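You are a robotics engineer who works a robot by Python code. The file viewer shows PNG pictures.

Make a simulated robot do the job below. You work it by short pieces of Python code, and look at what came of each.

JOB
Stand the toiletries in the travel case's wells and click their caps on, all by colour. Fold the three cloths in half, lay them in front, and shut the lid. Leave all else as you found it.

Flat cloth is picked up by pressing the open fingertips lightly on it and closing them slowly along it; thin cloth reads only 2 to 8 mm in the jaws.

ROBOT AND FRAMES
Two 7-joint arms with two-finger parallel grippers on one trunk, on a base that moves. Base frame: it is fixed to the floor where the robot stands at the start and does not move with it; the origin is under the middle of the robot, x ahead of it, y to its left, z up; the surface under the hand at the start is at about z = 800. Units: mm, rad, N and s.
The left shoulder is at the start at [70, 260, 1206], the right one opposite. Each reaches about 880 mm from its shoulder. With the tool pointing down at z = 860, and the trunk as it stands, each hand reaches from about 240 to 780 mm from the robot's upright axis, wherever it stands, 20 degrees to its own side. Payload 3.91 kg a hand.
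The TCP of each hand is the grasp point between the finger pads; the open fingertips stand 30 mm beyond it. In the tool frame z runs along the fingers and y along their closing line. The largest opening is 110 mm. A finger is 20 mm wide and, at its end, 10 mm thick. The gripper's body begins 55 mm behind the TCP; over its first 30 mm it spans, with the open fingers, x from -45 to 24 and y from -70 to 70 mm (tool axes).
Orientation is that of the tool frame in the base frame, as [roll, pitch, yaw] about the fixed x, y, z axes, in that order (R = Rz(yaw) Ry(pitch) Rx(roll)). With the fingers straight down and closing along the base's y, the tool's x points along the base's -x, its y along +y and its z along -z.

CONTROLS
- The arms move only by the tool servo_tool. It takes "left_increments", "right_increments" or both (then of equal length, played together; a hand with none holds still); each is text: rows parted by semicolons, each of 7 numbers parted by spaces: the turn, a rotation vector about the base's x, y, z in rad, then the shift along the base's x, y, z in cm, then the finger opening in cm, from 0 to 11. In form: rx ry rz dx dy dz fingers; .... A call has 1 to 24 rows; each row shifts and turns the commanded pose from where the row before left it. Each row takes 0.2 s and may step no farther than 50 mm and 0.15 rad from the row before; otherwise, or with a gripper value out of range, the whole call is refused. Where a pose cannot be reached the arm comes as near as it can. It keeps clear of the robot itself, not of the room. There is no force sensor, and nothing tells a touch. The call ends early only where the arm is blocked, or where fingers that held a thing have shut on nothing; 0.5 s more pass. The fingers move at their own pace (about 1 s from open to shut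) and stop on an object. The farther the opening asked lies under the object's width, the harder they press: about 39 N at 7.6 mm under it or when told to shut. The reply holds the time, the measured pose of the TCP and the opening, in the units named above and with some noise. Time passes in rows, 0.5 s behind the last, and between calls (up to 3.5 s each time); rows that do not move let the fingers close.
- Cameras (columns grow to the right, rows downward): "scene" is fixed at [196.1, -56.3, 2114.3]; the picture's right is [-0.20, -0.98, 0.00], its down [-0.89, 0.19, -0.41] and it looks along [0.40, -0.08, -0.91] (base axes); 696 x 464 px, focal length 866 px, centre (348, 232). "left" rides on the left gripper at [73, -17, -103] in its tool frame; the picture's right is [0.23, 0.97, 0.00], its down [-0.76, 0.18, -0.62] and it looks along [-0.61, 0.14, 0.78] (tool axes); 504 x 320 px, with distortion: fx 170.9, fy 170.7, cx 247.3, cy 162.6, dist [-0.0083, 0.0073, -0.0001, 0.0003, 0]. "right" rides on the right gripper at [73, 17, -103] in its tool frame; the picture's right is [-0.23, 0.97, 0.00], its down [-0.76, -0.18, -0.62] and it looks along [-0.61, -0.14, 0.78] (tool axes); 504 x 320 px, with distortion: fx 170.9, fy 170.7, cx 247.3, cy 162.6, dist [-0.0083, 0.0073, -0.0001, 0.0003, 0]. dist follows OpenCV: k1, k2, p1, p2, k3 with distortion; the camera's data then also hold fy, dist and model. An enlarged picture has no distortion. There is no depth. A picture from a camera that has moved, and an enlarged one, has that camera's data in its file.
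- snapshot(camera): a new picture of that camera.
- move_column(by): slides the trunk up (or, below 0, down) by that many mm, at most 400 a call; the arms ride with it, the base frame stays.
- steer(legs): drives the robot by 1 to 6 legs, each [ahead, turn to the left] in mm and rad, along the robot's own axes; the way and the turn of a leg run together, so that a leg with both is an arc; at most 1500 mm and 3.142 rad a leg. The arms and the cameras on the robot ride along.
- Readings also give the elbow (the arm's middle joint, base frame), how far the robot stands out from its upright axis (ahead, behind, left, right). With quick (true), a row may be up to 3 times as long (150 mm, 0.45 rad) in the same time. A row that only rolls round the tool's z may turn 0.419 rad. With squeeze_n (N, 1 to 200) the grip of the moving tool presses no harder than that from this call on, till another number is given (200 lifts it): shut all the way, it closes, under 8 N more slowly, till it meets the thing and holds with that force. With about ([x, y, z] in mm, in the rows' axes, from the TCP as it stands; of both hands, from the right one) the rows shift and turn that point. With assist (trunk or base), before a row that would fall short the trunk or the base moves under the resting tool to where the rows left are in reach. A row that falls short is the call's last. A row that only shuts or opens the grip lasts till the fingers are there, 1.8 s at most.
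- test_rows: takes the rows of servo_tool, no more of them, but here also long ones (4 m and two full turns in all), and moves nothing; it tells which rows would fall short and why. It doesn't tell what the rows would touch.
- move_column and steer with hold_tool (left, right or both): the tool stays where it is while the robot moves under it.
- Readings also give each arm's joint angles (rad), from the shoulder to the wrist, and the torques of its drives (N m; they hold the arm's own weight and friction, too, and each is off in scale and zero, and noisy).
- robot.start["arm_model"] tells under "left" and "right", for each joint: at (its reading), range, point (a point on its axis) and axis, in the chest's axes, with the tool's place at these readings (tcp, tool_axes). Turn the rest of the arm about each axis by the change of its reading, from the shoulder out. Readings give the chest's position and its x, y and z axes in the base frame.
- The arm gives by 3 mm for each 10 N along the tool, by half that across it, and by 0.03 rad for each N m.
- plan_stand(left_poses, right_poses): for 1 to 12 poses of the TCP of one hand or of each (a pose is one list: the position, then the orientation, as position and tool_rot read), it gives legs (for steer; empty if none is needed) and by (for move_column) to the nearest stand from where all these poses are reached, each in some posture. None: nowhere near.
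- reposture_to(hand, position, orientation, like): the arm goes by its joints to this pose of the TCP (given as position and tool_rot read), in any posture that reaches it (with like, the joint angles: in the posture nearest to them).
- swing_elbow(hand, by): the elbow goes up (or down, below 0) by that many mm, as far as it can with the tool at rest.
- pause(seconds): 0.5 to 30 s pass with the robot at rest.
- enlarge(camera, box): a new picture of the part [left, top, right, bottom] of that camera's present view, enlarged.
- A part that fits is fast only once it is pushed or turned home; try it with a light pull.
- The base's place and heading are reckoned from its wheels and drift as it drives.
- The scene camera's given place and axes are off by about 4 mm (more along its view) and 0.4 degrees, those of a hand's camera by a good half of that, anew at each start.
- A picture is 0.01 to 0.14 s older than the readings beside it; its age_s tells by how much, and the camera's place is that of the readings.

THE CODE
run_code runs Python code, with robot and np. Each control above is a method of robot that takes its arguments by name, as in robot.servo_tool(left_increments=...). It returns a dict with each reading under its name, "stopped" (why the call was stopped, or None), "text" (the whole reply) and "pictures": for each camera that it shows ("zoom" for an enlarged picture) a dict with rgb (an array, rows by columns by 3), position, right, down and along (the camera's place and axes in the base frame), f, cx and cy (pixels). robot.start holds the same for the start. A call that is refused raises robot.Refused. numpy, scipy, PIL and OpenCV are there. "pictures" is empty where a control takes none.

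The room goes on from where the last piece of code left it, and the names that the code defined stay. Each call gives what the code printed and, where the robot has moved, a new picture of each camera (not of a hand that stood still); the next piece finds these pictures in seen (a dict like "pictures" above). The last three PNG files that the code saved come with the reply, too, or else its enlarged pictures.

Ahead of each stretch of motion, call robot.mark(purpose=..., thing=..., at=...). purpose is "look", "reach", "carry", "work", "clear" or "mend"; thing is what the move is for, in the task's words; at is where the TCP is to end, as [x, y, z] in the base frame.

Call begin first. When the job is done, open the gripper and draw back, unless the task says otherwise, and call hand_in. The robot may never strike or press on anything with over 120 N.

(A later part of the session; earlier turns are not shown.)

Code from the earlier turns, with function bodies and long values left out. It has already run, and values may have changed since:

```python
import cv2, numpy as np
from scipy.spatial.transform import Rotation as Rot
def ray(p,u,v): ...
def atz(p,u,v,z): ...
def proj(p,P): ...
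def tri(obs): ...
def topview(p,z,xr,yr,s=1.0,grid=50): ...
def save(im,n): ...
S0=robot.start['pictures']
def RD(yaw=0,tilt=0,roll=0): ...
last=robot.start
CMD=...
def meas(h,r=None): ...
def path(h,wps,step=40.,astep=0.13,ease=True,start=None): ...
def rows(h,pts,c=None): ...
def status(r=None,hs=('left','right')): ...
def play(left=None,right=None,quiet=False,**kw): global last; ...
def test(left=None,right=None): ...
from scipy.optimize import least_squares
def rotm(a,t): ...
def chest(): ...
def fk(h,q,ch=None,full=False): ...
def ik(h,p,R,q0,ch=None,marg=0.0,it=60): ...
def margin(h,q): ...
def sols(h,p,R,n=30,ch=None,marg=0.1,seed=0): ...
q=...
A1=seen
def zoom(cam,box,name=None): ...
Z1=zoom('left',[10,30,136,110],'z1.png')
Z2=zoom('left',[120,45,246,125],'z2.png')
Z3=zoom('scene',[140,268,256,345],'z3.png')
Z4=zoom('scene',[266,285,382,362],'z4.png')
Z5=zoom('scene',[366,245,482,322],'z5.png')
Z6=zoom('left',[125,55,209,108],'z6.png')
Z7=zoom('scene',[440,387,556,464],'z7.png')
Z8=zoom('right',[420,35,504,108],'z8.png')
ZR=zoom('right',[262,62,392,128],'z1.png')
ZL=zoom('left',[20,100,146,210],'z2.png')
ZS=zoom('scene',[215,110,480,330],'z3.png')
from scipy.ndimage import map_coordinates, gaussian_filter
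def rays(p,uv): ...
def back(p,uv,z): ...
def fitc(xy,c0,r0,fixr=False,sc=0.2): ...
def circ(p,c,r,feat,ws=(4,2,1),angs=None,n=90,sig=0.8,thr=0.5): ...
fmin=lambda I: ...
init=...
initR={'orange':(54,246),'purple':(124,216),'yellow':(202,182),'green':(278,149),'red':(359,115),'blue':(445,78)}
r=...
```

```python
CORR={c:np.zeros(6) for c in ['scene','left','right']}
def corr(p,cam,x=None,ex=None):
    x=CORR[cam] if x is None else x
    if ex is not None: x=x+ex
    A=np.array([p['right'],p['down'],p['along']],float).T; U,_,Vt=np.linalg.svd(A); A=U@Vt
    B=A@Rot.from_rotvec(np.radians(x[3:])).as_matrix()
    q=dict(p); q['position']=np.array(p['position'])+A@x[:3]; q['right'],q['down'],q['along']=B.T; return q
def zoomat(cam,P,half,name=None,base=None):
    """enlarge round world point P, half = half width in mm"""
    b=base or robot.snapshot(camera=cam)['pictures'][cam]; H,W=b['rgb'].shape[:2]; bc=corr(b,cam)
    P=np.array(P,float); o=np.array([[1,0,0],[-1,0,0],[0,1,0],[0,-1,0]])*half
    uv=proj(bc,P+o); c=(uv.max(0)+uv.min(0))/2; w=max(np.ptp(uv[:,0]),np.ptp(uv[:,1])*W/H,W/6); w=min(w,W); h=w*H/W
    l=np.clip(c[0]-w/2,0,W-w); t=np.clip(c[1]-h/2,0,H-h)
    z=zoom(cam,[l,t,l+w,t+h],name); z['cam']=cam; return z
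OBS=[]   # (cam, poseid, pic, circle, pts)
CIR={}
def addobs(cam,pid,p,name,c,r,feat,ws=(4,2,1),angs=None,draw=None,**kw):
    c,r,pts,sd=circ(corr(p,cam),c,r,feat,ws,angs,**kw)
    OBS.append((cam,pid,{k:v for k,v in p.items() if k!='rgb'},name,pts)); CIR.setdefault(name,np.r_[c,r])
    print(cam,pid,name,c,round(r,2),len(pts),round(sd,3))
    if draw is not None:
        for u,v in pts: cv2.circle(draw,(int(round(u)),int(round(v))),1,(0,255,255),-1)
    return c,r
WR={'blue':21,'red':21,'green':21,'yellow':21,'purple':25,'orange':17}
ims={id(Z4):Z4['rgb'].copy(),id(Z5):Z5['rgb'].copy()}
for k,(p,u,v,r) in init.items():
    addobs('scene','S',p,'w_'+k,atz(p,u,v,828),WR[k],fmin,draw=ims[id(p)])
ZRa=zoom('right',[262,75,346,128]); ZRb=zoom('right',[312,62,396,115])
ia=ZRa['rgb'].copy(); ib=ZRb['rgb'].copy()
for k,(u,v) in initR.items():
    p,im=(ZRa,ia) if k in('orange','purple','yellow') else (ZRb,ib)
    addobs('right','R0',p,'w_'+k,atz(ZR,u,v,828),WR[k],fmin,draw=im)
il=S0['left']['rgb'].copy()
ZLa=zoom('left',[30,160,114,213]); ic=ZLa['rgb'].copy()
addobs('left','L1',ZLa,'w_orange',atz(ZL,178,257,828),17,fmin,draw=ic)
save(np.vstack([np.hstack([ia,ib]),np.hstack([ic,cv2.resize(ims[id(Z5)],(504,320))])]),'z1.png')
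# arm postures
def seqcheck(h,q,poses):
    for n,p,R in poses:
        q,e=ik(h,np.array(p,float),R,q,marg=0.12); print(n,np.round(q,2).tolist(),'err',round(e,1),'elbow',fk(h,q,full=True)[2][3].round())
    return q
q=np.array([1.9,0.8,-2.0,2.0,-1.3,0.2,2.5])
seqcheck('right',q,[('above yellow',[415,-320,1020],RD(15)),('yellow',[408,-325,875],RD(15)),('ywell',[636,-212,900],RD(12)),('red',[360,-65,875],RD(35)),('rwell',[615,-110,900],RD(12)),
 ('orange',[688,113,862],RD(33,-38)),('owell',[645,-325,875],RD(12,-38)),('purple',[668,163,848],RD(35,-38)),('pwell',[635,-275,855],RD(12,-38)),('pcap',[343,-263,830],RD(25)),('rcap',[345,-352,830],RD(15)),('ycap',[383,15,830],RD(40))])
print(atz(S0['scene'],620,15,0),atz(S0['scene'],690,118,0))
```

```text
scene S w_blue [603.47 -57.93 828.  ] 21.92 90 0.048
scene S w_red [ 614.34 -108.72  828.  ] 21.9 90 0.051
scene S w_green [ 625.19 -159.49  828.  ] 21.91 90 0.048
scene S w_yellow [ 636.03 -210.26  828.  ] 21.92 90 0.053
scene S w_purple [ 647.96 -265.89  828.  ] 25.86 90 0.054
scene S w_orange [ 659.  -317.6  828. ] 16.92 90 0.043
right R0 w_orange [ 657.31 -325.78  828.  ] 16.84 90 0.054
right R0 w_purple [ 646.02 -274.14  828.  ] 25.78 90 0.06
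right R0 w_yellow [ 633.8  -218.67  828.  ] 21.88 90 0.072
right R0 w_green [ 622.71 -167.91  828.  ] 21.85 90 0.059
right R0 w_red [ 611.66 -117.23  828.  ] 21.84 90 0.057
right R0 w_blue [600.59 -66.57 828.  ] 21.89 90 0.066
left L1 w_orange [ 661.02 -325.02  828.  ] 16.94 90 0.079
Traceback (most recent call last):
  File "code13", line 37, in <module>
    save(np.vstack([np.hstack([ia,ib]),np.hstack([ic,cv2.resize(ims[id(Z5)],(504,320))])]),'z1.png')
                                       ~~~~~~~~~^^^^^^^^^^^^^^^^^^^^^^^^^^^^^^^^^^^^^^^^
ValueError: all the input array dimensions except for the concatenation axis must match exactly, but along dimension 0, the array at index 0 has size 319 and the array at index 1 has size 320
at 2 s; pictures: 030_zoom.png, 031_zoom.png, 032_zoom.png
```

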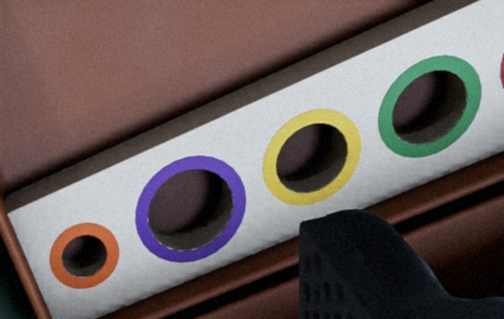

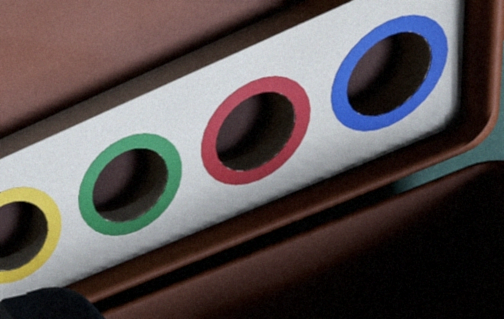

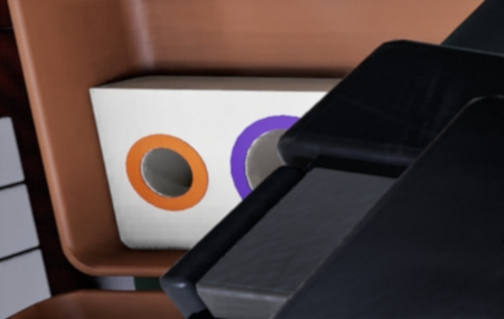

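```python
def seqcheck(h,q,poses):
    for n,p,R in poses:
        q,e=ik(h,np.array(p,float),R,q,marg=0.12); print(n,np.round(q,2).tolist(),'err',round(e,1),'elbow',fk(h,q,full=True)[2][3].round())
    return q
q=np.array([1.9,0.8,-2.0,2.0,-1.3,0.2,2.5])
seqcheck('right',q,[('above yellow',[415,-320,1020],RD(15)),('yellow',[408,-325,875],RD(15)),('ywell',[636,-212,900],RD(12)),('red',[360,-65,875],RD(35)),('rwell',[615,-110,900],RD(12)),
 ('orange',[688,113,862],RD(33,-38)),('owell',[645,-325,875],RD(12,-38)),('purple',[668,163,848],RD(35,-38)),('pwell',[635,-275,855],RD(12,-38)),('pcap',[343,-263,830],RD(25)),('rcap',[345,-352,830],RD(15)),('ycap',[383,15,830],RD(40))])
print(atz(S0['scene'],620,15,0),atz(S0['scene'],690,118,0))
def montage(ims,name,cols=2):
    h=max(i.shape[0] for i in ims); w=max(i.shape[1] for i in ims); rws=-(-len(ims)//cols)
    M=np.zeros((h*rws,w*cols,3),np.uint8)
    for k,i in enumerate(ims): M[k//cols*h:k//cols*h+i.shape[0],k%cols*w:k%cols*w+i.shape[1]]=i
    save(M,name)
L1y=zoomat('left',[408,-328,845],60); L1r=zoomat('left',[360,-62,840],40); L1c=zoomat('left',[383,15,810],30); L1p=zoomat('left',[345,-305,810],60)
montage([L1y['rgb'],L1r['rgb'],L1c['rgb'],L1p['rgb']],'z1.png')
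R0y=zoom('right',[216,0,300,53],'z2.png')
```

```text
above yellow [2.09, 0.86, -1.99, 2.27, -1.35, 0.24, 2.67] err 0.0 elbow [ 309. -529. 1328.]
yellow [1.74, 0.85, -2.11, 2.19, -1.17, -0.14, 2.59] err 0.0 elbow [ 338. -527. 1236.]
ywell [1.73, 0.25, -2.15, 1.17, -1.12, 0.35, 2.31] err 0.0 elbow [ 441. -329. 1247.]
red [1.55, 0.15, -1.81, 2.12, -1.35, -0.12, 2.88] err 12.4 elbow [ 449. -287. 1188.]
rwell [1.67, 0.1, -1.98, 1.14, -1.25, 0.25, 2.42] err 0.0 elbow [ 449. -269. 1229.]
orange [1.37, -0.15, -1.72, 0.88, -0.73, -0.34, 1.89] err 0.0 elbow [ 431. -173. 1127.]
owell [1.4, 0.87, -1.73, 1.67, -0.68, -0.46, 1.96] err 0.0 elbow [ 332. -530. 1155.]
purple [1.29, -0.27, -1.61, 0.73, -0.72, -0.4, 1.74] err 0.0 elbow [ 412. -130. 1104.]
pwell [1.26, 0.79, -1.57, 1.7, -0.75, -0.6, 1.98] err 0.0 elbow [ 344. -507. 1118.]
pcap [1.44, 0.72, -1.92, 2.35, -1.33, -0.37, 2.74] err 0.0 elbow [ 370. -487. 1156.]
rcap [1.45, 1.02, -1.92, 2.3, -1.27, -0.34, 2.54] err 0.0 elbow [ 290. -567. 1169.]
ycap [1.45, -0.07, -1.84, 1.8, -1.35, -0.17, 2.74] err 0.0 elbow [ 442. -204. 1153.]
[ 1670.46 -1201.95     0.  ] [ 1283.68 -1277.41     0.  ]
at 2 s; pictures: z1.png, z2.png
```

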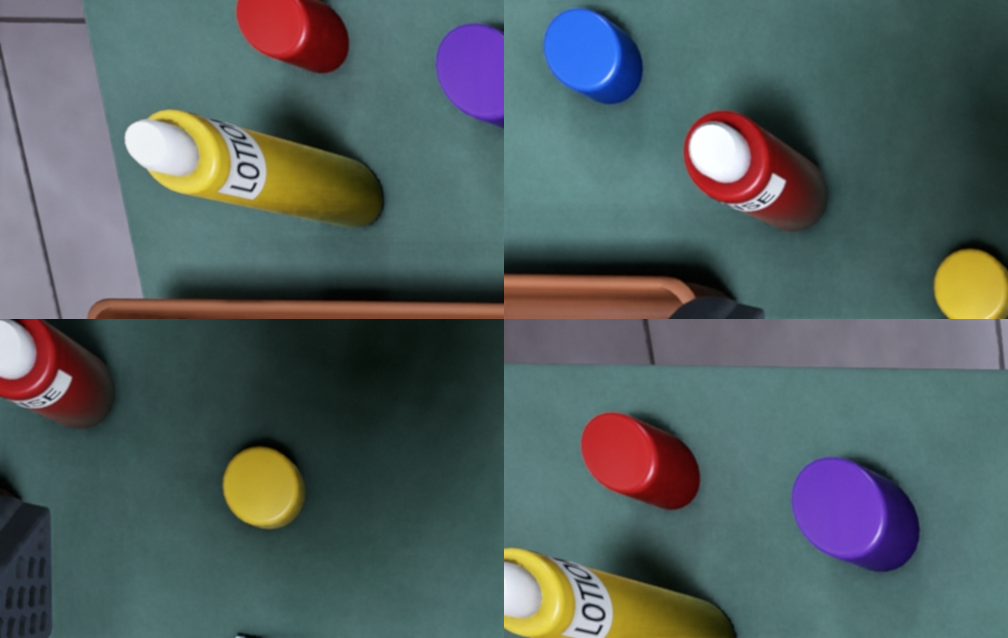

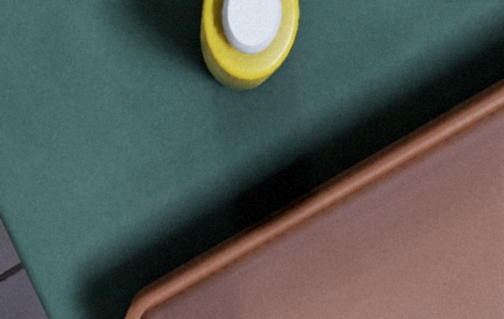

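```python
def repost(h,p,R,like):
    global last
    r=robot.reposture_to(hand=h,position=[float(x) for x in p],orientation=[float(x) for x in R.as_euler('xyz')],like=[float(x) for x in like]); last=r
    CMD[h]['p']=np.array(p,float);CMD[h]['R']=R
    print(r['stopped']); status(r,[h]); print('chest',r['chest position']); return r
robot.mark(purpose='reach',thing='yellow lotion bottle',at=[408,-326,872])
try:
    r=repost('right',[412,-324,1010],RD(18),[2.05,0.85,-2.1,2.27,-1.28,0.2,2.6])
except robot.Refused as e: print('refused',e)
```

```text
None
right p [ 412.3 -323.8 1009.4] err [ 0.3  0.2 -0.6] roterr(deg) [0.09 0.03 0.08] g 110.1 q [2.19, 0.83, -2.2, 2.28, -1.2, 0.22, 2.62]
chest [0.3, 0.0, 1205.9]
at 7 s; pictures: scene, right
```

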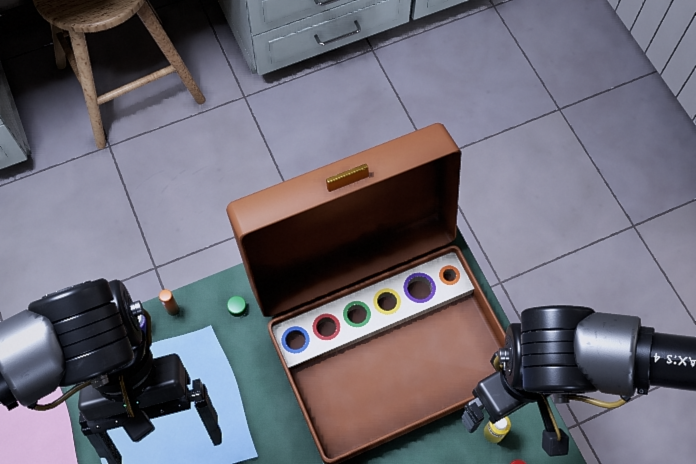

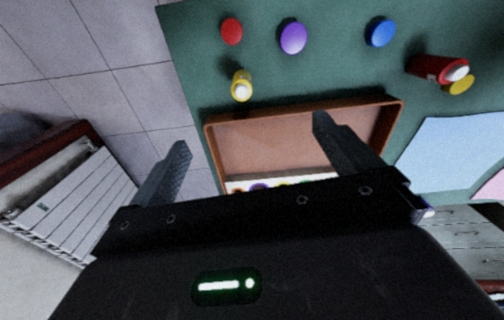

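```python
def sil(p,m,rho,sp=3):
    x,y,r,z0,z1=m; th=np.linspace(0,2*np.pi,120,endpoint=False); al=np.radians(np.linspace(0,90,7))
    prof=[(r-rho+rho*np.cos(a),z1-rho+rho*np.sin(a)) for a in al]+[(r-rho+rho*np.cos(a),z0+rho-rho*np.sin(a)) for a in al]
    P=np.vstack([np.c_[x+a*np.cos(th),y+a*np.sin(th),0*th+b] for a,b in prof])
    uv=proj(p,P); h=cv2.convexHull(uv.astype(np.float32))[:,0].astype(float); h=np.vstack([h,h[:1]])
    s=np.r_[0,np.cumsum(np.linalg.norm(np.diff(h,axis=0),axis=1))]; t=np.arange(0,s[-1],sp)
    g=lambda t:np.c_[np.interp(t%s[-1],s,h[:,0]),np.interp(t%s[-1],s,h[:,1])]
    q=g(t); T=g(t+2)-g(t-2); N=np.c_[T[:,1],-T[:,0]]; N/=np.linalg.norm(N,axis=1)[:,None]
    N*=np.sign(((q-q.mean(0))*N).sum(1))[:,None]
    return q,N
def raysd(p,pts,m,rho,retz=False):
    x,y,r,z0,z1=m; d=rays(p,pts); d/=np.linalg.norm(d,axis=1)[:,None]; o=np.array(p['position'])
    t0=d@(np.array([x,y,(z0+z1)/2])-o); a=t0-(z1-z0+r); b=t0+(z1-z0+r)
    def sd(t):
        P=o+d*t[:,None]; u=np.hypot(P[:,0]-x,P[:,1]-y)-(r-rho); v=np.abs(P[:,2]-(z0+z1)/2)-((z1-z0)/2-rho)
        return np.hypot(np.maximum(u,0),np.maximum(v,0))+np.minimum(np.maximum(u,v),0)-rho
    for i in range(22):
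        c=(a+b)/2; s=sd(c+1e-3)>sd(c-1e-3); b=np.where(s,c,b); a=np.where(s,a,c)
    t=(a+b)/2
    return (sd(t),o[2]+d[:,2]*t) if retz else sd(t)
def edges(p,m,rho,w,feat,zmin=None,sig=1.0,rel=0.25,mask=None):
    q,N=sil(p,m,rho); F=gaussian_filter(feat(p['rgb'].astype(float)),sig); H,W=F.shape
    t=np.linspace(-w,w,int(8*w)+1); uv=q[:,None]+N[:,None]*t[None,:,None]
    ok=((uv[...,0]>1)&(uv[...,0]<W-2)&(uv[...,1]>1)&(uv[...,1]<H-2)).all(1)
    g=np.gradient(map_coordinates(F,[uv[...,1],uv[...,0]],order=3,mode='nearest'),axis=1); k=g.argmax(1); gm=g.max(1)
    ok&=(k>0)&(k<len(t)-1)&(gm>rel*np.percentile(gm[ok],75))
    pts=uv[np.arange(len(q)),k]
    if zmin is not None: ok&=raysd(p,q,m,rho,True)[1]>zmin
    if mask is not None: ok&=mask(pts)
    return pts[ok]
FE=dict(yellow=lambda I:-(I[...,0]-I[...,2]),red=lambda I:-(I[...,0]-I[...,1]),purple=lambda I:-(I[...,2]+I[...,0]-2*I[...,1]),orange=lambda I:-(I[...,0]-I[...,2]),
        blue=lambda I:-(I[...,2]-I[...,1]),green=lambda I:-(I[...,1]-I[...,0]),white=lambda I:-I.min(2))
def fitcyl(views,m,rho,feat,free=(0,1,2,3,4),ws=(12,6,3),zmin=None,show=None,pr=True):
    m=np.array(m,float); free=list(free); vs=[corr(p,p['cam']) for p in views]
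    for w in ws:
        E=[edges(p,m,rho,w,feat,zmin) for p in vs]
        def f(a):
            mm=m.copy(); mm[free]=a; return np.concatenate([raysd(p,e,mm,rho) for p,e in zip(vs,E)]+[(a-m[free])*0.02])
        s=least_squares(f,m[free],loss='cauchy',f_scale=0.3,diff_step=None,x_scale=1.0); m[free]=s.x
    res=[raysd(p,e,m,rho) for p,e in zip(vs,E)]
    if pr: print(m,[(len(r),round(float(np.median(np.abs(r))),2)) for r in res])
    if show is not None:
        for p,e in zip(vs,E):
            im=p['rgb'].copy()
            for u,v in sil(p,m,rho)[0]: cv2.circle(im,(int(round(u)),int(round(v))),0,(255,0,255),-1)
            for u,v in e: cv2.circle(im,(int(round(u)),int(round(v))),0,(0,255,255),-1)
            show.append(im)
    return m,E
for p in (Z3,Z4,Z5,Z7): p['cam']='scene'
for p in (Z1,Z2,Z6): p['cam']='left'
Z8['cam']='right'
R1y=zoomat('right',[408,-326,845],30); R1r=zoomat('right',[360,-62,840],70); R1p=zoomat('right',[345,-262,810],30); R1c=zoomat('right',[345,-350,810],30); R1b=zoomat('right',[330,-145,810],30)
montage([R1y['rgb'],R1r['rgb'],R1p['rgb'],R1c['rgb']],'z1.png')
TZ=797
sh=[]
M={}
M['pcap'],_=fitcyl([L1p,R1p],[345,-260,19,TZ,825],2,FE['purple'],show=sh)
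M['rcap'],_=fitcyl([L1p,R1c],[345,-348,15,TZ,830],2,FE['red'],show=sh)
M['bcap'],_=fitcyl([L1r,R1b],[330,-143,15,TZ,830],2,FE['blue'],show=sh)
montage(sh,'z2.png')
sh=[]
M['yel'],_=fitcyl([L1y,R1y],[408,-326,14.5,TZ,872],2,FE['yellow'],show=sh)
M['red'],_=fitcyl([L1r,R1r],[360,-62,14.5,TZ,872],2,FE['red'],show=sh)
montage(sh,'z3.png')
```

```text
[ 346.66 -260.86   20.64  805.07  821.35] [(70, 0.22), (74, 0.13)]
[ 345.11 -351.22   14.7   799.25  819.66] [(20, 0.35), (152, 0.06)]
[ 329.74 -143.68   14.87  798.84  818.52] [(29, 0.53), (150, 0.03)]
[ 409.82 -326.93   14.84  801.54  871.39] [(140, 0.11), (81, 0.27)]
[361.42 -62.3   14.72 799.75 866.23] [(27, 0.58), (107, 0.15)]
at 7 s; pictures: z1.png, z2.png, z3.png
```

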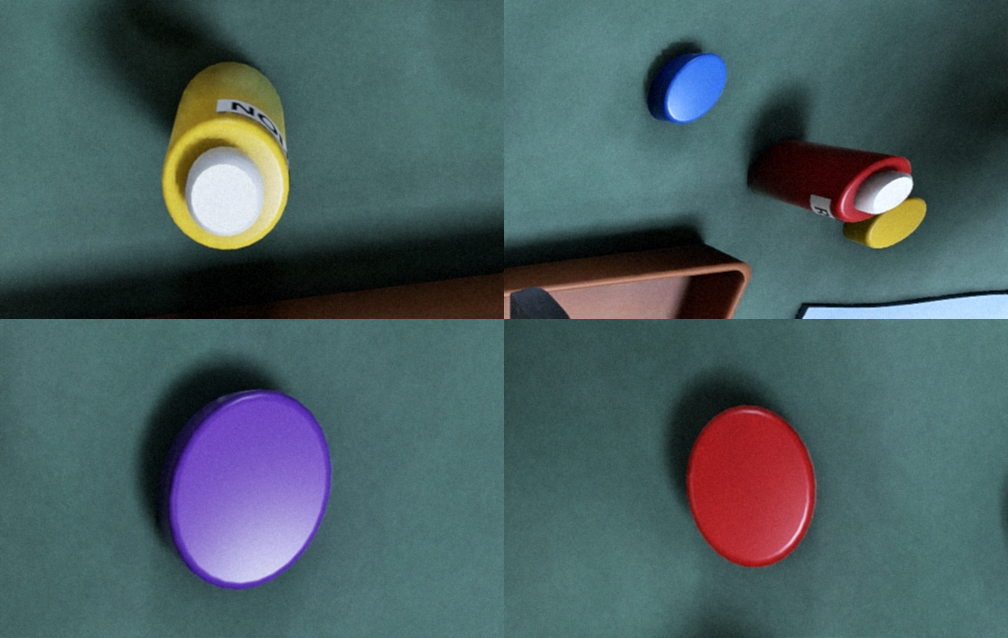

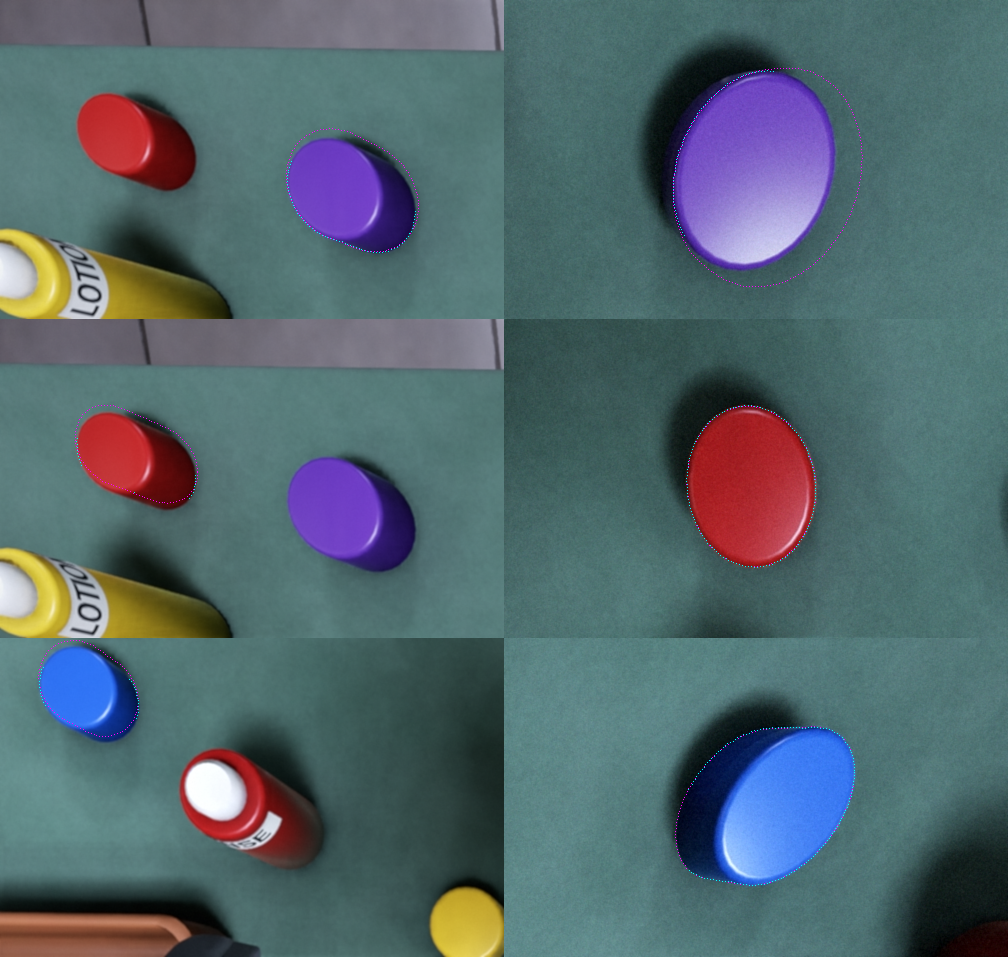

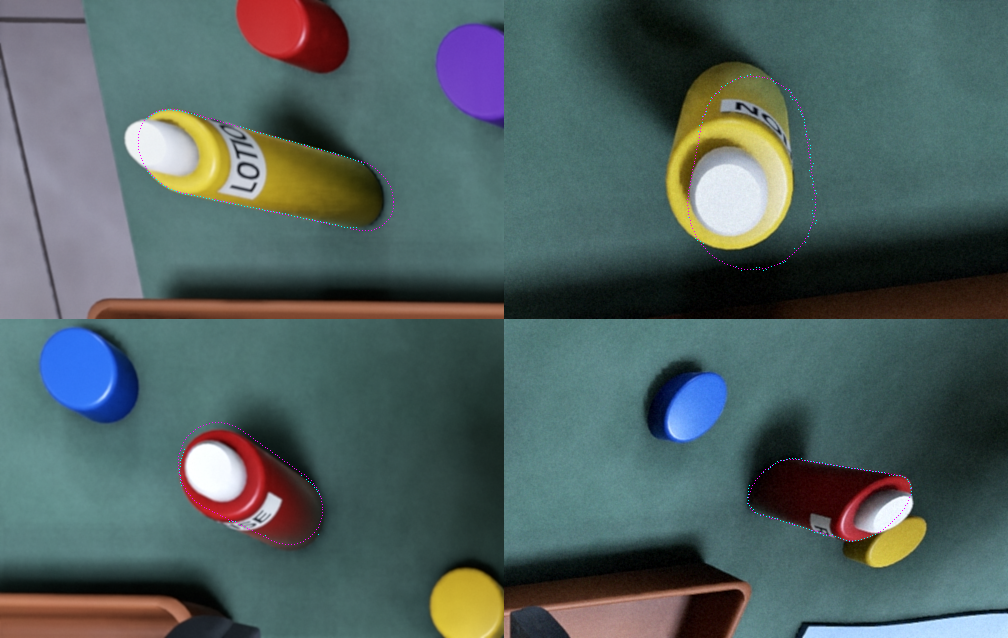

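```python
COBS=[]; CYL={}; RHO={}
def addcyl(p,pid,name,m,rho,feat,show=None,zmin=None,w0=28):
    m1,_=fitcyl([p],m,rho,feat,free=(0,1),ws=(w0,14,8),zmin=zmin,pr=False)
    print(p['cam'],pid,name,end=' ')
    m2,E=fitcyl([p],m1,rho,feat,free=(0,1,2,4),ws=(8,4,3),zmin=zmin,show=show)
    res=raysd(corr(p,p['cam']),E[0],m2,rho)
    COBS.append((p['cam'],pid,{k:v for k,v in p.items() if k!='rgb'},name,E[0][np.abs(res)<0.5])); CYL.setdefault(name,m2); RHO[name]=rho
    return m2
TZ=800; sh=[]
addcyl(L1p,'L1','pcap',[347,-262,18.5,TZ,820],2,FE['purple'],sh); addcyl(R1p,'R1','pcap',[345,-264,18.5,TZ,820],2,FE['purple'],sh)
addcyl(L1p,'L1','rcap',[347,-349,14.8,TZ,820],2,FE['red'],sh); addcyl(R1c,'R1','rcap',[345,-351,14.8,TZ,820],2,FE['red'],sh)
addcyl(L1r,'L1','bcap',[332,-143,14.8,TZ,820],2,FE['blue'],sh); addcyl(R1b,'R1','bcap',[330,-144,14.8,TZ,820],2,FE['blue'],sh)
montage(sh,'z1.png'); sh=[]
addcyl(L1y,'L1','yel',[410,-327,14.5,TZ,870],2,FE['yellow'],sh,zmin=806); addcyl(R1y,'R1','yel',[407,-329,14.5,TZ,870],2,FE['yellow'],sh)
addcyl(L1r,'L1','red',[363,-62,14.5,TZ,868],2,FE['red'],sh); addcyl(R1r,'R1','red',[361,-62,14.5,TZ,868],2,FE['red'],sh,w0=8)
addcyl(L1c,'L1','ycap',[384,16,14.8,TZ,820],2,FE['yellow'],sh)
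montage(sh,'z2.png'); sh=[]
addcyl(Z7,'S','yel',[409,-322,14.5,TZ,870],2,FE['yellow'],sh)
addcyl(Z3,'S','gcap',[682,22,14.8,TZ,820],2,FE['green'],sh)
addcyl(Z3,'S','ora',[702,125,9.5,TZ,860],2,FE['orange'],sh)
addcyl(Z8,'R0','ora',[699,118,9.5,TZ,860],2,FE['orange'],sh)
montage(sh,'z3.png')
```

```text
left L1 pcap [ 348.12 -264.15   18.72  800.    819.28] [(118, 0.02)]
right R1 pcap [ 346.08 -261.01   20.06  800.    801.77] [(153, 0.04)]
left L1 rcap [ 347.68 -351.06   14.8   800.    819.14] [(113, 0.07)]
right R1 rcap [ 345.38 -352.     15.39  800.    806.99] [(152, 0.02)]
left L1 bcap [ 331.95 -142.63   14.93  800.    819.23] [(99, 0.07)]
right R1 bcap [ 329.76 -144.36   14.82  800.    819.58] [(151, 0.05)]
left L1 yel Traceback (most recent call last):
  File "code17", line 15, in <module>
    addcyl(L1y,'L1','yel',[410,-327,14.5,TZ,870],2,FE['yellow'],sh,zmin=806); addcyl(R1y,'R1','yel',[407,-329,14.5,TZ,870],2,FE['yellow'],sh)
    ~~~~~~^^^^^^^^^^^^^^^^^^^^^^^^^^^^^^^^^^^^^^^^^^^^^^^^^^^^^^^^^^^^^^^^^^
  File "code17", line 6, in addcyl
    m2,E=fitcyl([p],m1,rho,feat,free=(0,1,2,4),ws=(8,4,3),zmin=zmin,show=show)
         ~~~~~~^^^^^^^^^^^^^^^^^^^^^^^^^^^^^^^^^^^^^^^^^^^^^^^^^^^^^^^^^^^^^^^
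  File "code16", line 37, in fitcyl
    E=[edges(p,m,rho,w,feat,zmin) for p in vs]
       ~~~~~^^^^^^^^^^^^^^^^^^^^^
  File "code16", line 27, in edges
    ok&=(k>0)&(k<len(t)-1)&(gm>rel*np.percentile(gm[ok],75))
                                   ~~~~~~~~~~~~~^^^^^^^^^^^
IndexError: index -1 is out of bounds for axis 0 with size 0
at 7 s; pictures: z1.png
```

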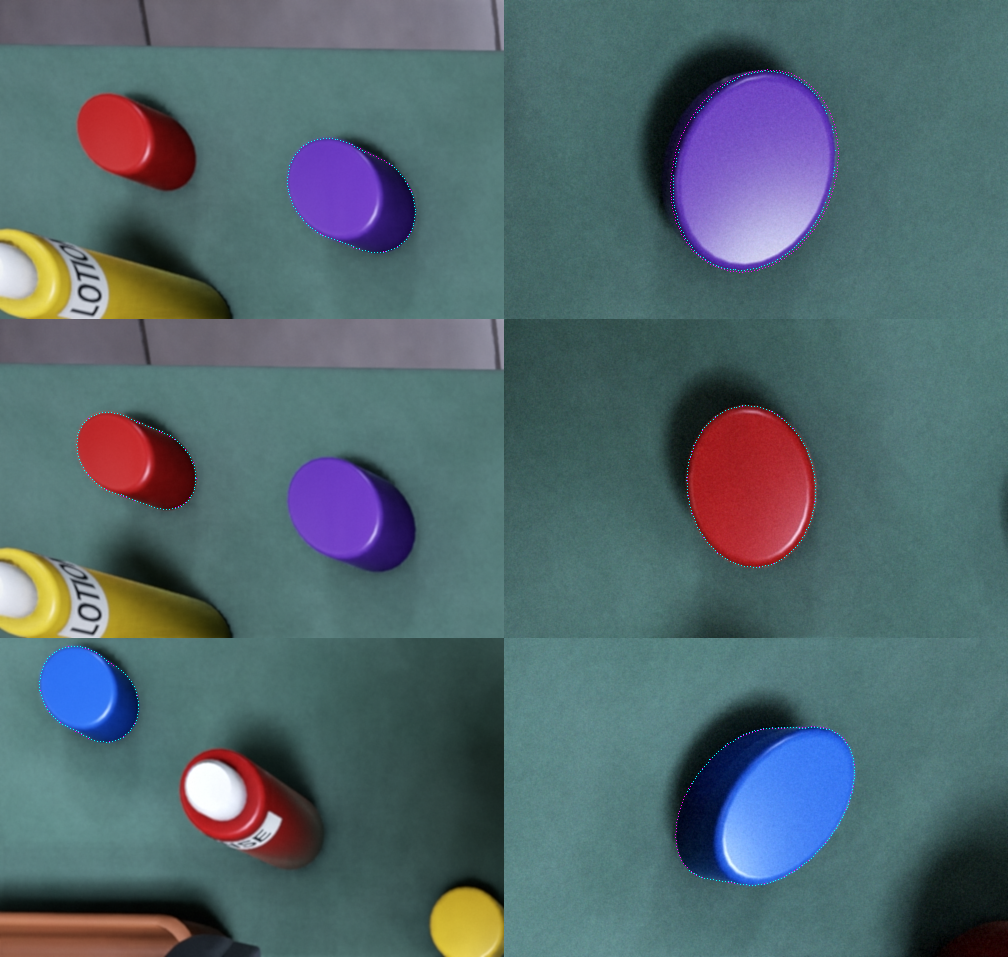

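```python
def fitcyl(views,m,rho,feat,free=(0,1,2,3,4),ws=(12,6,3),zmin=None,show=None,pr=True,mask=None):
    m=np.array(m,float); free=list(free); vs=[corr(p,p['cam']) for p in views]
    for w in ws:
        E=[edges(p,m,rho,w,feat,zmin,mask=mask) for p in vs]
        def f(a):
            mm=m.copy(); mm[free]+=a; return np.concatenate([raysd(p,e,mm,rho) for p,e in zip(vs,E)])
        s=least_squares(f,np.zeros(len(free)),loss='soft_l1' if w>7 else 'cauchy',f_scale=0.25,bounds=(-6,6),diff_step=None); m[free]+=s.x
    res=[raysd(p,e,m,rho) for p,e in zip(vs,E)]
    if pr: print(m,[(len(r),round(float(np.median(np.abs(r))),2)) for r in res])
    if show is not None:
        for p,e in zip(vs,E):
            im=p['rgb'].copy()
            for u,v in sil(p,m,rho)[0]: cv2.circle(im,(int(round(u)),int(round(v))),0,(255,0,255),-1)
            for u,v in e: cv2.circle(im,(int(round(u)),int(round(v))),0,(0,255,255),-1)
            show.append(im)
    return m,E
def addcyl(p,pid,name,m,rho,feat,show=None,zmin=None,w0=20,free=(0,1,2,4),mask=None):
    m1,_=fitcyl([p],m,rho,feat,free=(0,1),ws=(w0,min(w0,10)),zmin=zmin,pr=False,mask=mask)
    print(p['cam'],pid,name,end=' ')
    m2,E=fitcyl([p],m1,rho,feat,free=free,ws=(6,4,3),zmin=zmin,show=show,mask=mask)
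    res=raysd(corr(p,p['cam']),E[0],m2,rho)
    COBS[:]=[o for o in COBS if not(o[0]==p['cam'] and o[1]==pid and o[3]==name)]
    COBS.append((p['cam'],pid,{k:v for k,v in p.items() if k!='rgb'},name,E[0][np.abs(res)<0.4])); CYL.setdefault(name,m2); RHO[name]=rho
    return m2
sh=[]
addcyl(R1p,'R1','pcap',[345.8,-265,18.8,TZ,819.5],2,FE['purple'],sh,w0=10,free=(0,1,2),mask=lambda q:q[:,0]>215)
addcyl(L1y,'L1','yel',[410,-327,14.5,TZ,870],2,FE['yellow'],sh,w0=8,mask=lambda q:(q[:,0]>160)); addcyl(R1y,'R1','yel',[407,-329,14.5,TZ,870],2,FE['yellow'],sh,w0=12)
addcyl(L1r,'L1','red',[363,-62,14.5,TZ,868],2,FE['red'],sh,w0=10); addcyl(R1r,'R1','red',[361,-62,14.5,TZ,868],2,FE['red'],sh,w0=6,mask=lambda q:q[:,0]<395)
addcyl(L1c,'L1','ycap',[384,16,14.8,TZ,819.5],2,FE['yellow'],sh,free=(0,1,2))
montage(sh,'z2.png'); sh=[]
addcyl(Z7,'S','yel',[409,-322,14.5,TZ,870],2,FE['yellow'],sh)
addcyl(Z3,'S','gcap',[682,22,14.8,TZ,820],2,FE['green'],sh)
addcyl(Z3,'S','ora',[702,125,9.5,TZ,860],2,FE['orange'],sh)
addcyl(Z8,'R0','ora',[699,118,9.5,TZ,860],2,FE['orange'],sh)
montage(sh,'z3.png')
```

```text
right R1 pcap [ 345.64 -264.91   18.7   800.    819.5 ] [(113, 0.03)]
left L1 yel [ 409.72 -333.58   15.08  800.    865.34] [(154, 0.11)]
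right R1 yel [ 407.17 -332.42   14.97  800.    865.81] [(164, 0.05)]
left L1 red [366.37 -52.37  14.06 800.   886.  ] [(76, 0.02)]
right R1 red [361.35 -62.79  14.69 800.   867.  ] [(96, 0.13)]
left L1 ycap [384.59  20.87  14.96 800.   819.5 ] [(83, 0.02)]
scene S yel [ 407.96 -324.03   15.01  800.    865.99] [(144, 0.02)]
scene S gcap [681.52  23.33  14.65 800.   822.57] [(78, 0.02)]
scene S ora [697.09 123.17   9.86 800.   878.  ] [(79, 0.06)]
right R0 ora [696.22 115.27   9.61 800.   870.05] [(94, 0.11)]
at 7 s; pictures: z2.png, z3.png
```

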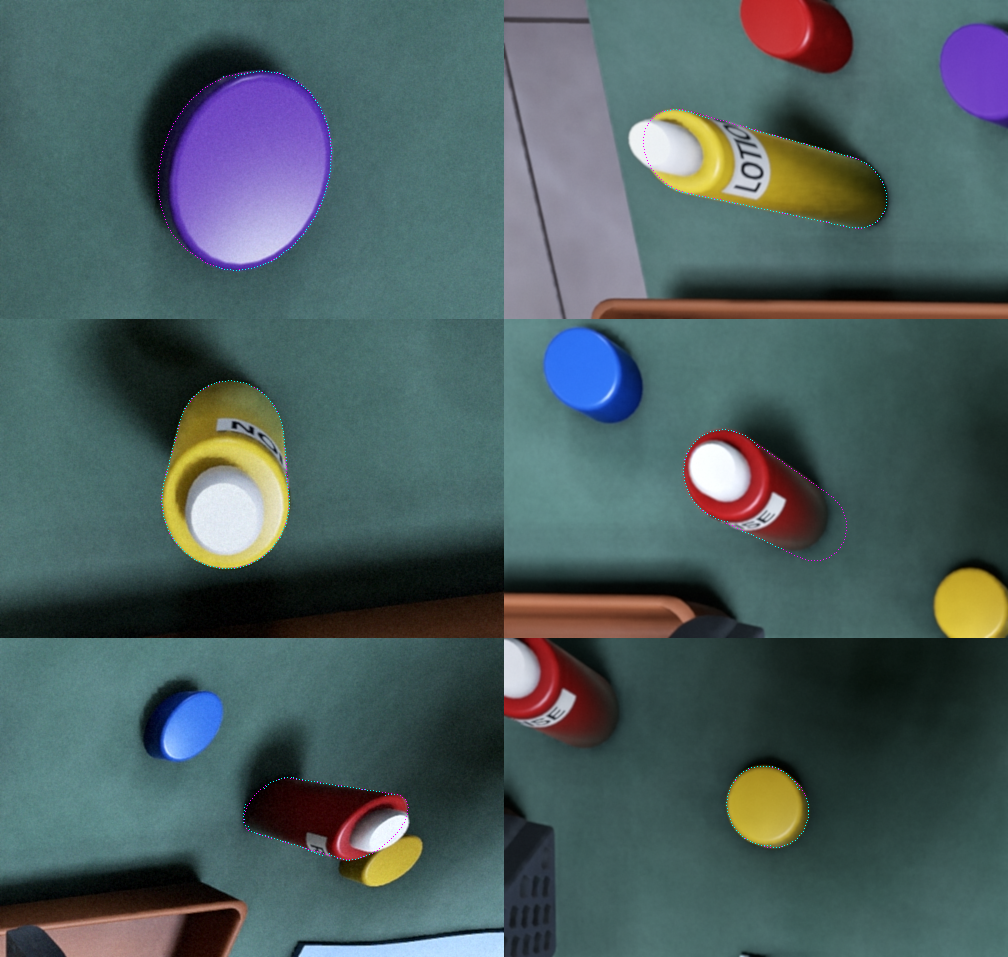

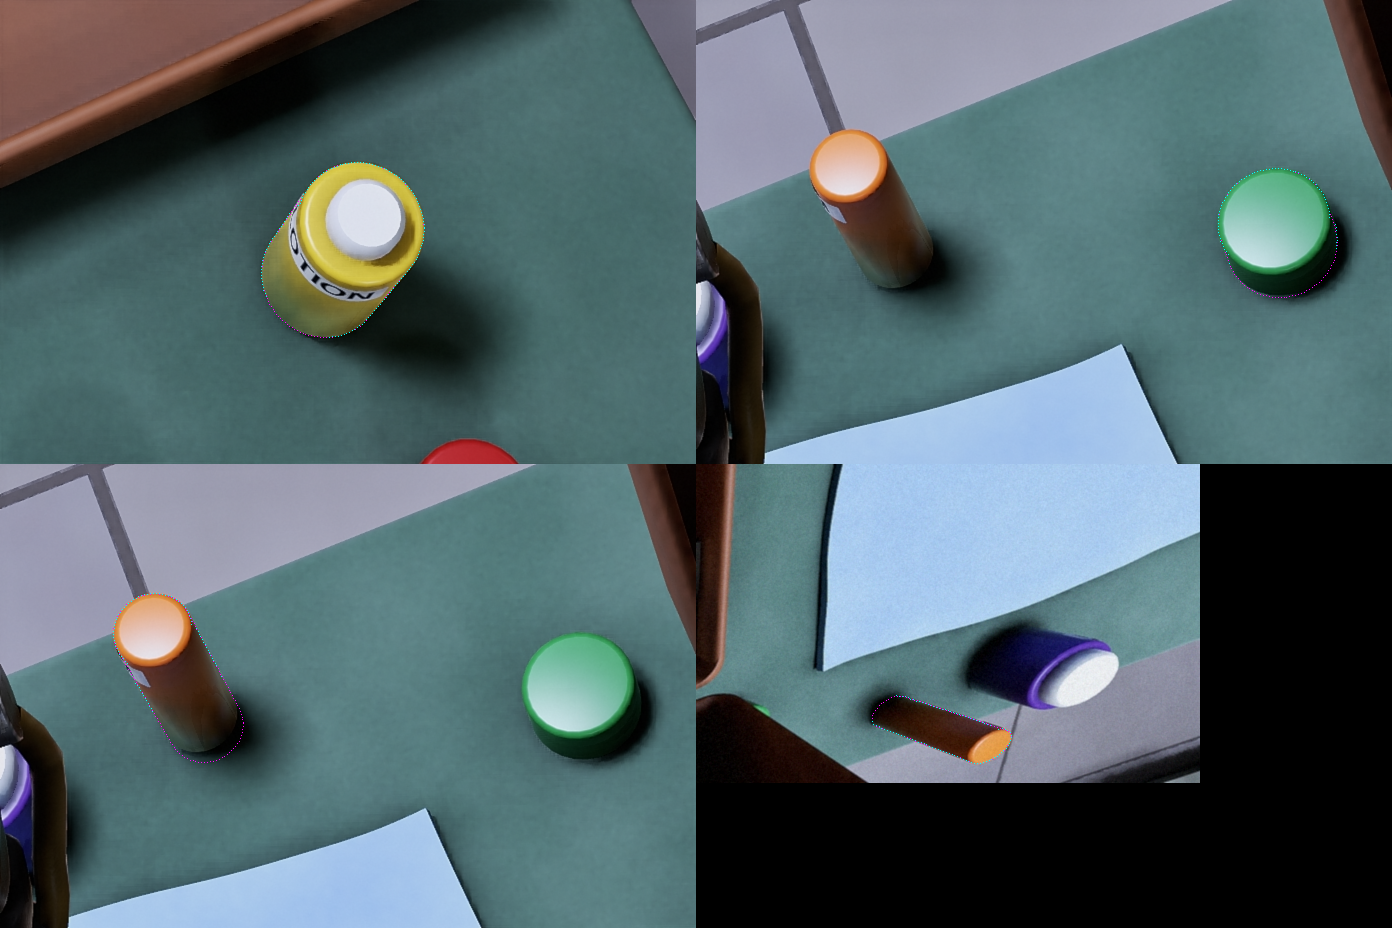

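```python
CYL['red']=np.array([361.4,-62.8,15,800,866.]); CYL['ora']=np.array([696,116,10,800,870.]); CYL['rcap'][4]=819.5
PAR={}; PEX={}
def BA(iters=6,pr=True):
    prior={}
    def P(k,v,s=None,mu=None):
        PAR.setdefault(k,float(v))
        if s: prior[k]=(v if mu is None else mu,s)
        return k
    items=[]
    for kind,lst in (('c',OBS),('y',COBS)):
        for cam,pid,p,name,pts in lst:
            st,sr=((3,0.3) if cam=='scene' else (1.5,0.18))
            ks=[P((cam,i),0,(st*(1.7 if i==2 else 1) if i<3 else sr)) for i in range(6)]
            ks+=[P((pid,'e',i),0,(1e-3 if cam=='scene' else (0.4 if i<3 else 0.07))) for i in range(6)]
            if kind=='c':
                c=CIR[name]; ks+=[P((name,0),c[0],30),P((name,1),c[1],30),P(('rackz',) if name.startswith('w_') else (name,2),c[2],30),P((name,3),c[3],5)]
            else:
                m=CYL[name]; ks+=[P((name,0),m[0],30),P((name,1),m[1],30),P((name,2),m[2],2),P(('tz',),800,4),P((name,4),m[4]-m[3],4)]
            pts=pts[::max(1,len(pts)//30)]
            items.append((kind,cam,p,name,pts,ks))
    keys=list(prior); ix={k:i for i,k in enumerate(keys)}; x=np.array([PAR[k] for k in keys])
    def res(it,a):
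        kind,cam,p,name,pts,ks=it; q=corr(p,cam,a[:6]+a[6:12])
        if kind=='c': return (np.linalg.norm(back(q,pts,a[14])[:,:2]-a[12:14],axis=1)-a[15])/0.25
        return raysd(q,pts,[a[12],a[13],a[14],a[15],a[15]+a[16]],RHO[name])/0.5
    for k in range(iters):
        H=np.diag([1/prior[k][1]**2 for k in keys]); g=np.array([(x[ix[k]]-prior[k][0])/prior[k][1]**2 for k in keys]); rep=[]
        for it in items:
            I=[ix[k] for k in it[5]]; a=x[I]; r=res(it,a); J=np.zeros((len(r),len(a)))
            for j in range(len(a)):
                if 6<=j<12: J[:,j]=J[:,j-6]; continue
                b=a.copy(); b[j]+=0.01; J[:,j]=(res(it,b)-r)/0.01
            w=1/np.sqrt(1+(r/0.7)**2); H[np.ix_(I,I)]+=J.T@(J*w[:,None]); g[I]+=J.T@(w*r); rep.append((it[5][6][0],it[3],round(float(np.sqrt((r**2).mean()))*(0.25 if it[0]=='c' else 0.5),2)))
        x-=np.linalg.solve(H,g)
    sd=np.sqrt(np.diag(np.linalg.inv(H)))
    for k in keys: PAR[k]=x[ix[k]]
    for c in CORR: CORR[c]=np.array([PAR[(c,i)] for i in range(6)])
    for o in OBS+COBS: PEX[o[1]]=np.array([PAR[(o[1],'e',i)] for i in range(6)])
    for n in CIR: CIR[n]=np.array([PAR[(n,0)],PAR[(n,1)],PAR[('rackz',) if n.startswith('w_') else (n,2)],PAR[(n,3)]])
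    for n in CYL: CYL[n]=np.array([PAR[(n,0)],PAR[(n,1)],PAR[(n,2)],PAR[('tz',)],PAR[('tz',)]+PAR[(n,4)]])
    if pr:
        for c in CORR: print(c,CORR[c],'sd',sd[[ix[(c,i)] for i in range(6)]])
        for k,v in PEX.items(): print('pose',k,v)
        for n in CIR: print(n,CIR[n],'sd',sd[[ix[(n,0)],ix[(n,1)]]])
        for n in CYL: print(n,CYL[n],'sd',sd[[ix[(n,0)],ix[(n,1)]]])
        print('sd tz, rack',sd[ix[('tz',)]],sd[ix[('rackz',)]]); print([r for r in rep if r[2]>0.2])
BA()
fsat=lambda I:I.max(2)
for k,p in (('red',Z4),('yellow',Z5),('purple',Z5),('orange',Z5)):
    c=CIR['w_'+k]; print(k,circ(corr(p,'scene'),c[:3],c[3]-5.7,fsat,ws=(2,1,1),angs=(120,260))[:2])
```

```text
scene [ 2.49 -1.04 -0.6  -0.03  0.15 -0.21] sd [2.26 2.29 2.64 0.1  0.1  0.11]
left [ 0.58 -1.15 -0.31 -0.05  0.09  0.13] sd [1.26 1.23 1.61 0.1  0.11 0.12]
right [ 0.98  0.3   0.03 -0.03 -0.01  0.1 ] sd [1.12 1.13 1.58 0.1  0.1  0.1 ]
pose S [ 0. -0. -0. -0.  0. -0.]
pose R0 [ 0.26  0.01  0.16 -0.01  0.   -0.  ]
pose L1 [ 0.04 -0.08 -0.01 -0.01  0.01  0.02]
pose R1 [-0.19  0.01 -0.16  0.01 -0.    0.02]
w_blue [602.5  -64.43 826.99  21.95] sd [1.53 1.21]
w_red [ 613.53 -115.28  826.99   21.92] sd [1.53 1.18]
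w_green [ 624.55 -166.11  826.99   21.93] sd [1.52 1.18]
w_yellow [ 635.58 -217.    826.99   21.95] sd [1.53 1.19]
w_purple [ 647.73 -272.69  826.99   25.89] sd [1.55 1.23]
w_orange [ 658.96 -324.49  826.99   16.93] sd [1.57 1.28]
pcap [ 345.97 -263.24   18.82  798.66  817.7 ] sd [1.21 1.08]
rcap [ 345.34 -350.17   14.85  798.66  817.54] sd [1.25 1.17]
bcap [ 330.1  -141.69   14.99  798.66  817.67] sd [1.2  1.07]
yel [ 407.55 -331.5    14.98  798.66  865.4 ] sd [1.24 1.13]
red [362.15 -60.    14.81 798.66 865.99] sd [1.19 1.14]
ycap [383.11  21.98  15.05 798.66 817.87] sd [1.23 1.22]
gcap [680.36  17.    14.68 798.66 821.25] sd [1.89 1.36]
ora [698.94 118.27   9.8  798.66 868.88] sd [1.8  1.49]
sd tz, rack 1.8718228188843922 1.9558814368884607
[('L1', 'yel', 0.33)]
red (array([ 613.35, -115.29,  826.99]), np.float64(15.797923495188016))
yellow (array([ 635.48, -216.97,  826.99]), np.float64(15.814505275153618))
purple (array([ 647.56, -272.65,  826.99]), np.float64(19.764081872840165))
orange (array([ 658.71, -324.5 ,  826.99]), np.float64(10.7430691869597))
at 7 s; pictures: none, as the robot has not moved
```

```python
robot.mark(purpose='reach',thing='yellow lotion bottle',at=[407.5,-331.5,868])
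r=play(right=path('right',[([407.5,-331.5,925],RD(15),52)]))
R2y=zoomat('right',[407.5,-331.5,850],28); R2p=zoomat('right',[346,-263,810],30); R2c=zoomat('right',[345,-350,810],30); R2b=zoomat('right',[330,-142,810],30)
sh=[]
addcyl(R2y,'R2','yel',CYL['yel'],2,FE['yellow'],sh,w0=12)
addcyl(R2p,'R2','pcap',CYL['pcap'],2,FE['purple'],sh,w0=12,free=(0,1,2))
addcyl(R2c,'R2','rcap',CYL['rcap'],2,FE['red'],sh,w0=12,free=(0,1,2))
addcyl(R2b,'R2','bcap',CYL['bcap'],2,FE['blue'],sh,w0=12)
montage(sh,'z1.png')
```

```text
right p [ 407.4 -331.9  924.8] err [-0.1 -0.4 -0.2] roterr(deg) [-0.06 -0.13 -0.01] g 52.5 q [1.94, 0.86, -2.2, 2.25, -1.16, -0.02, 2.62]
right R2 yel [ 407.93 -331.41   15.04  798.66  864.87] [(220, 0.04)]
right R2 pcap [ 346.06 -263.55   18.86  798.66  817.7 ] [(141, 0.05)]
right R2 rcap [ 345.57 -350.23   14.82  798.66  817.54] [(153, 0.07)]
right R2 bcap [ 330.26 -142.57   14.89  798.66  818.15] [(157, 0.04)]
at 9 s; pictures: scene, right, z1.png
```

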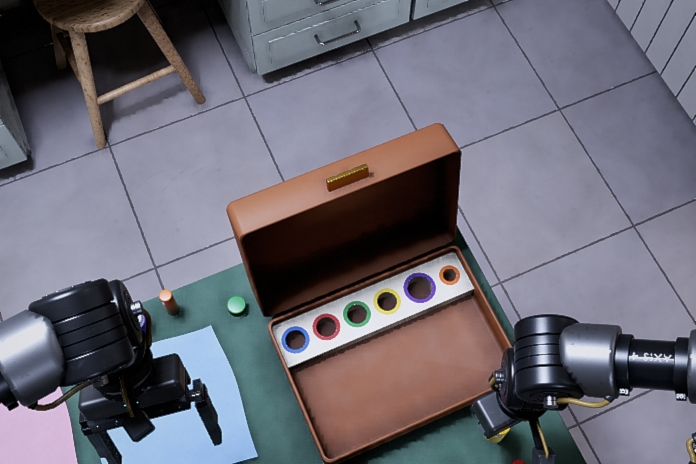

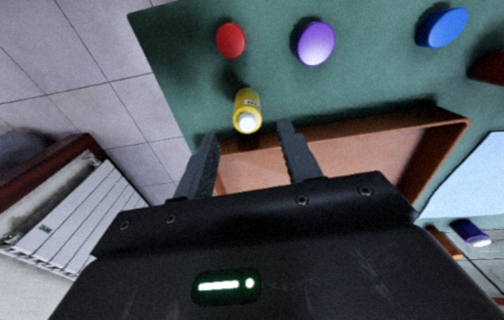

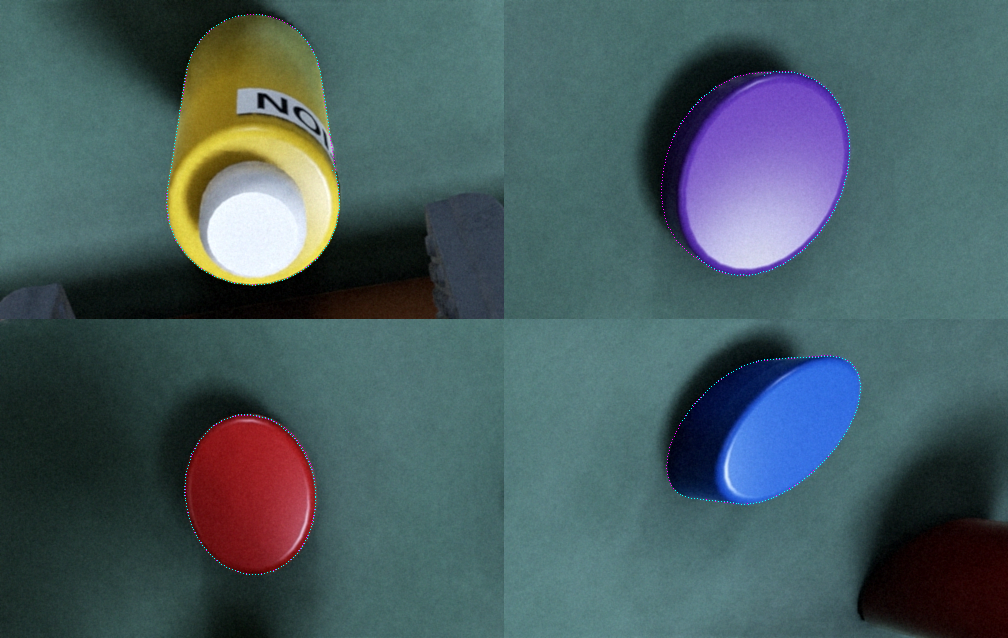

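```python
BA(pr=False); m=CYL['yel']; print(m)
def hold(h,g,n=1):
    c=CMD[h]; return [(c['p'],c['R'],g)]*n
def then(pts,g,n=1): return pts+[(pts[-1][0],pts[-1][1],g)]*n
r=play(right=then(then(path('right',[([m[0],m[1],868],RD(15),52)],step=30),52),0),squeeze_n=18)
G1=zoomat('right',[m[0],m[1],850],32,'z1.png')
```

```text
[ 407.64 -331.45   14.98  798.26  865.22]
right p [ 407.8 -331.9  867.4] err [ 0.16 -0.45 -0.6 ] roterr(deg) [-0.12  0.09 -0.01] g 29.1 q [1.75, 0.86, -2.15, 2.17, -1.13, -0.15, 2.56]
at 12 s; pictures: scene, right, z1.png
```

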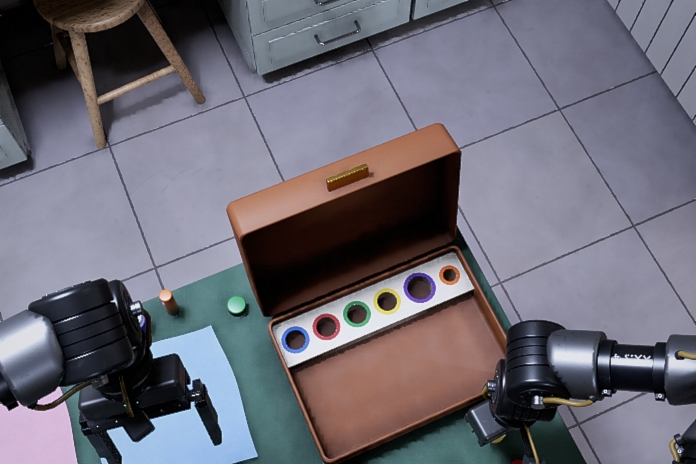

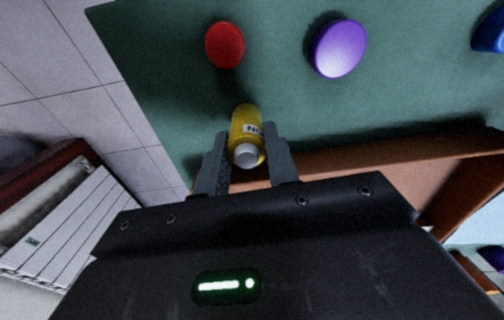

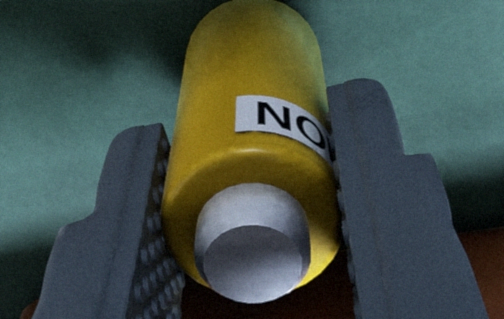

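```python
TY=np.radians(12.25); U=np.array([np.cos(TY),np.sin(TY),0]); V=np.array([-np.sin(TY),np.cos(TY),0]); EZ=np.array([0,0,1.])
def uvz(P): P=np.array(P); return np.array([P@U,P@V,P[2]])
def W(u,v,z): return U*u+V*v+EZ*z
cs=corr(S0['scene'],'scene'); cr=corr(S0['right'],'right'); cl=corr(S0['left'],'left'); cl1=corr(A1['left'],'left')
zs=corr(ZS,'scene'); zl=corr(ZL,'left')
P,e=tri([(cs,523,376),(zl,76,23),(cr,237,54)]); print('near right rim',uvz(P),e)
P,e=tri([(cs,270,321),(cl,166,94)]); print('far left rim',uvz(P),e)
P,e=tri([(zs,124,267),(cr,489,149)]); print('lid rim left top',uvz(P),e)
P,e=tri([(zs,95,205),(cr,471,167)]); print('lid outer left top',uvz(P),e)
for k in CIR: print(k,uvz(CIR[k][:3]))
G1b=zoom('right',[197,90,297,175]); G1b['cam']='right'
sh=[]
m1,_=fitcyl([G1b],CYL['yel'],2,FE['yellow'],free=(0,1),ws=(8,4,3),show=sh); montage(sh,'z1.png',1)
p,R,g=meas('right'); print('in tool',R.inv().apply(np.r_[m1[:2],m1[3]]-p))
```

```text
near right rim [ 382.57 -483.67  840.53] [2.84 0.83 2.69]
far left rim [ 625.72 -167.03  803.89] [1.51 1.51]
lid rim left top [ 659.59 -161.31 1069.21] [1.32 1.32]
lid outer left top [ 713.35 -160.39 1057.2 ] [1.54 1.54]
w_blue [ 575.43 -190.69  826.69]
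w_red [ 575.41 -242.75  826.69]
w_green [ 575.38 -294.8   826.69]
w_yellow [ 575.35 -346.91  826.69]
w_purple [ 575.39 -403.94  826.69]
w_orange [ 575.36 -456.98  826.69]
[ 407.68 -331.74   14.98  798.26  865.22] [(166, 0.07)]
in tool [-0.07  0.3  69.14]
at 12 s; pictures: z1.png
```

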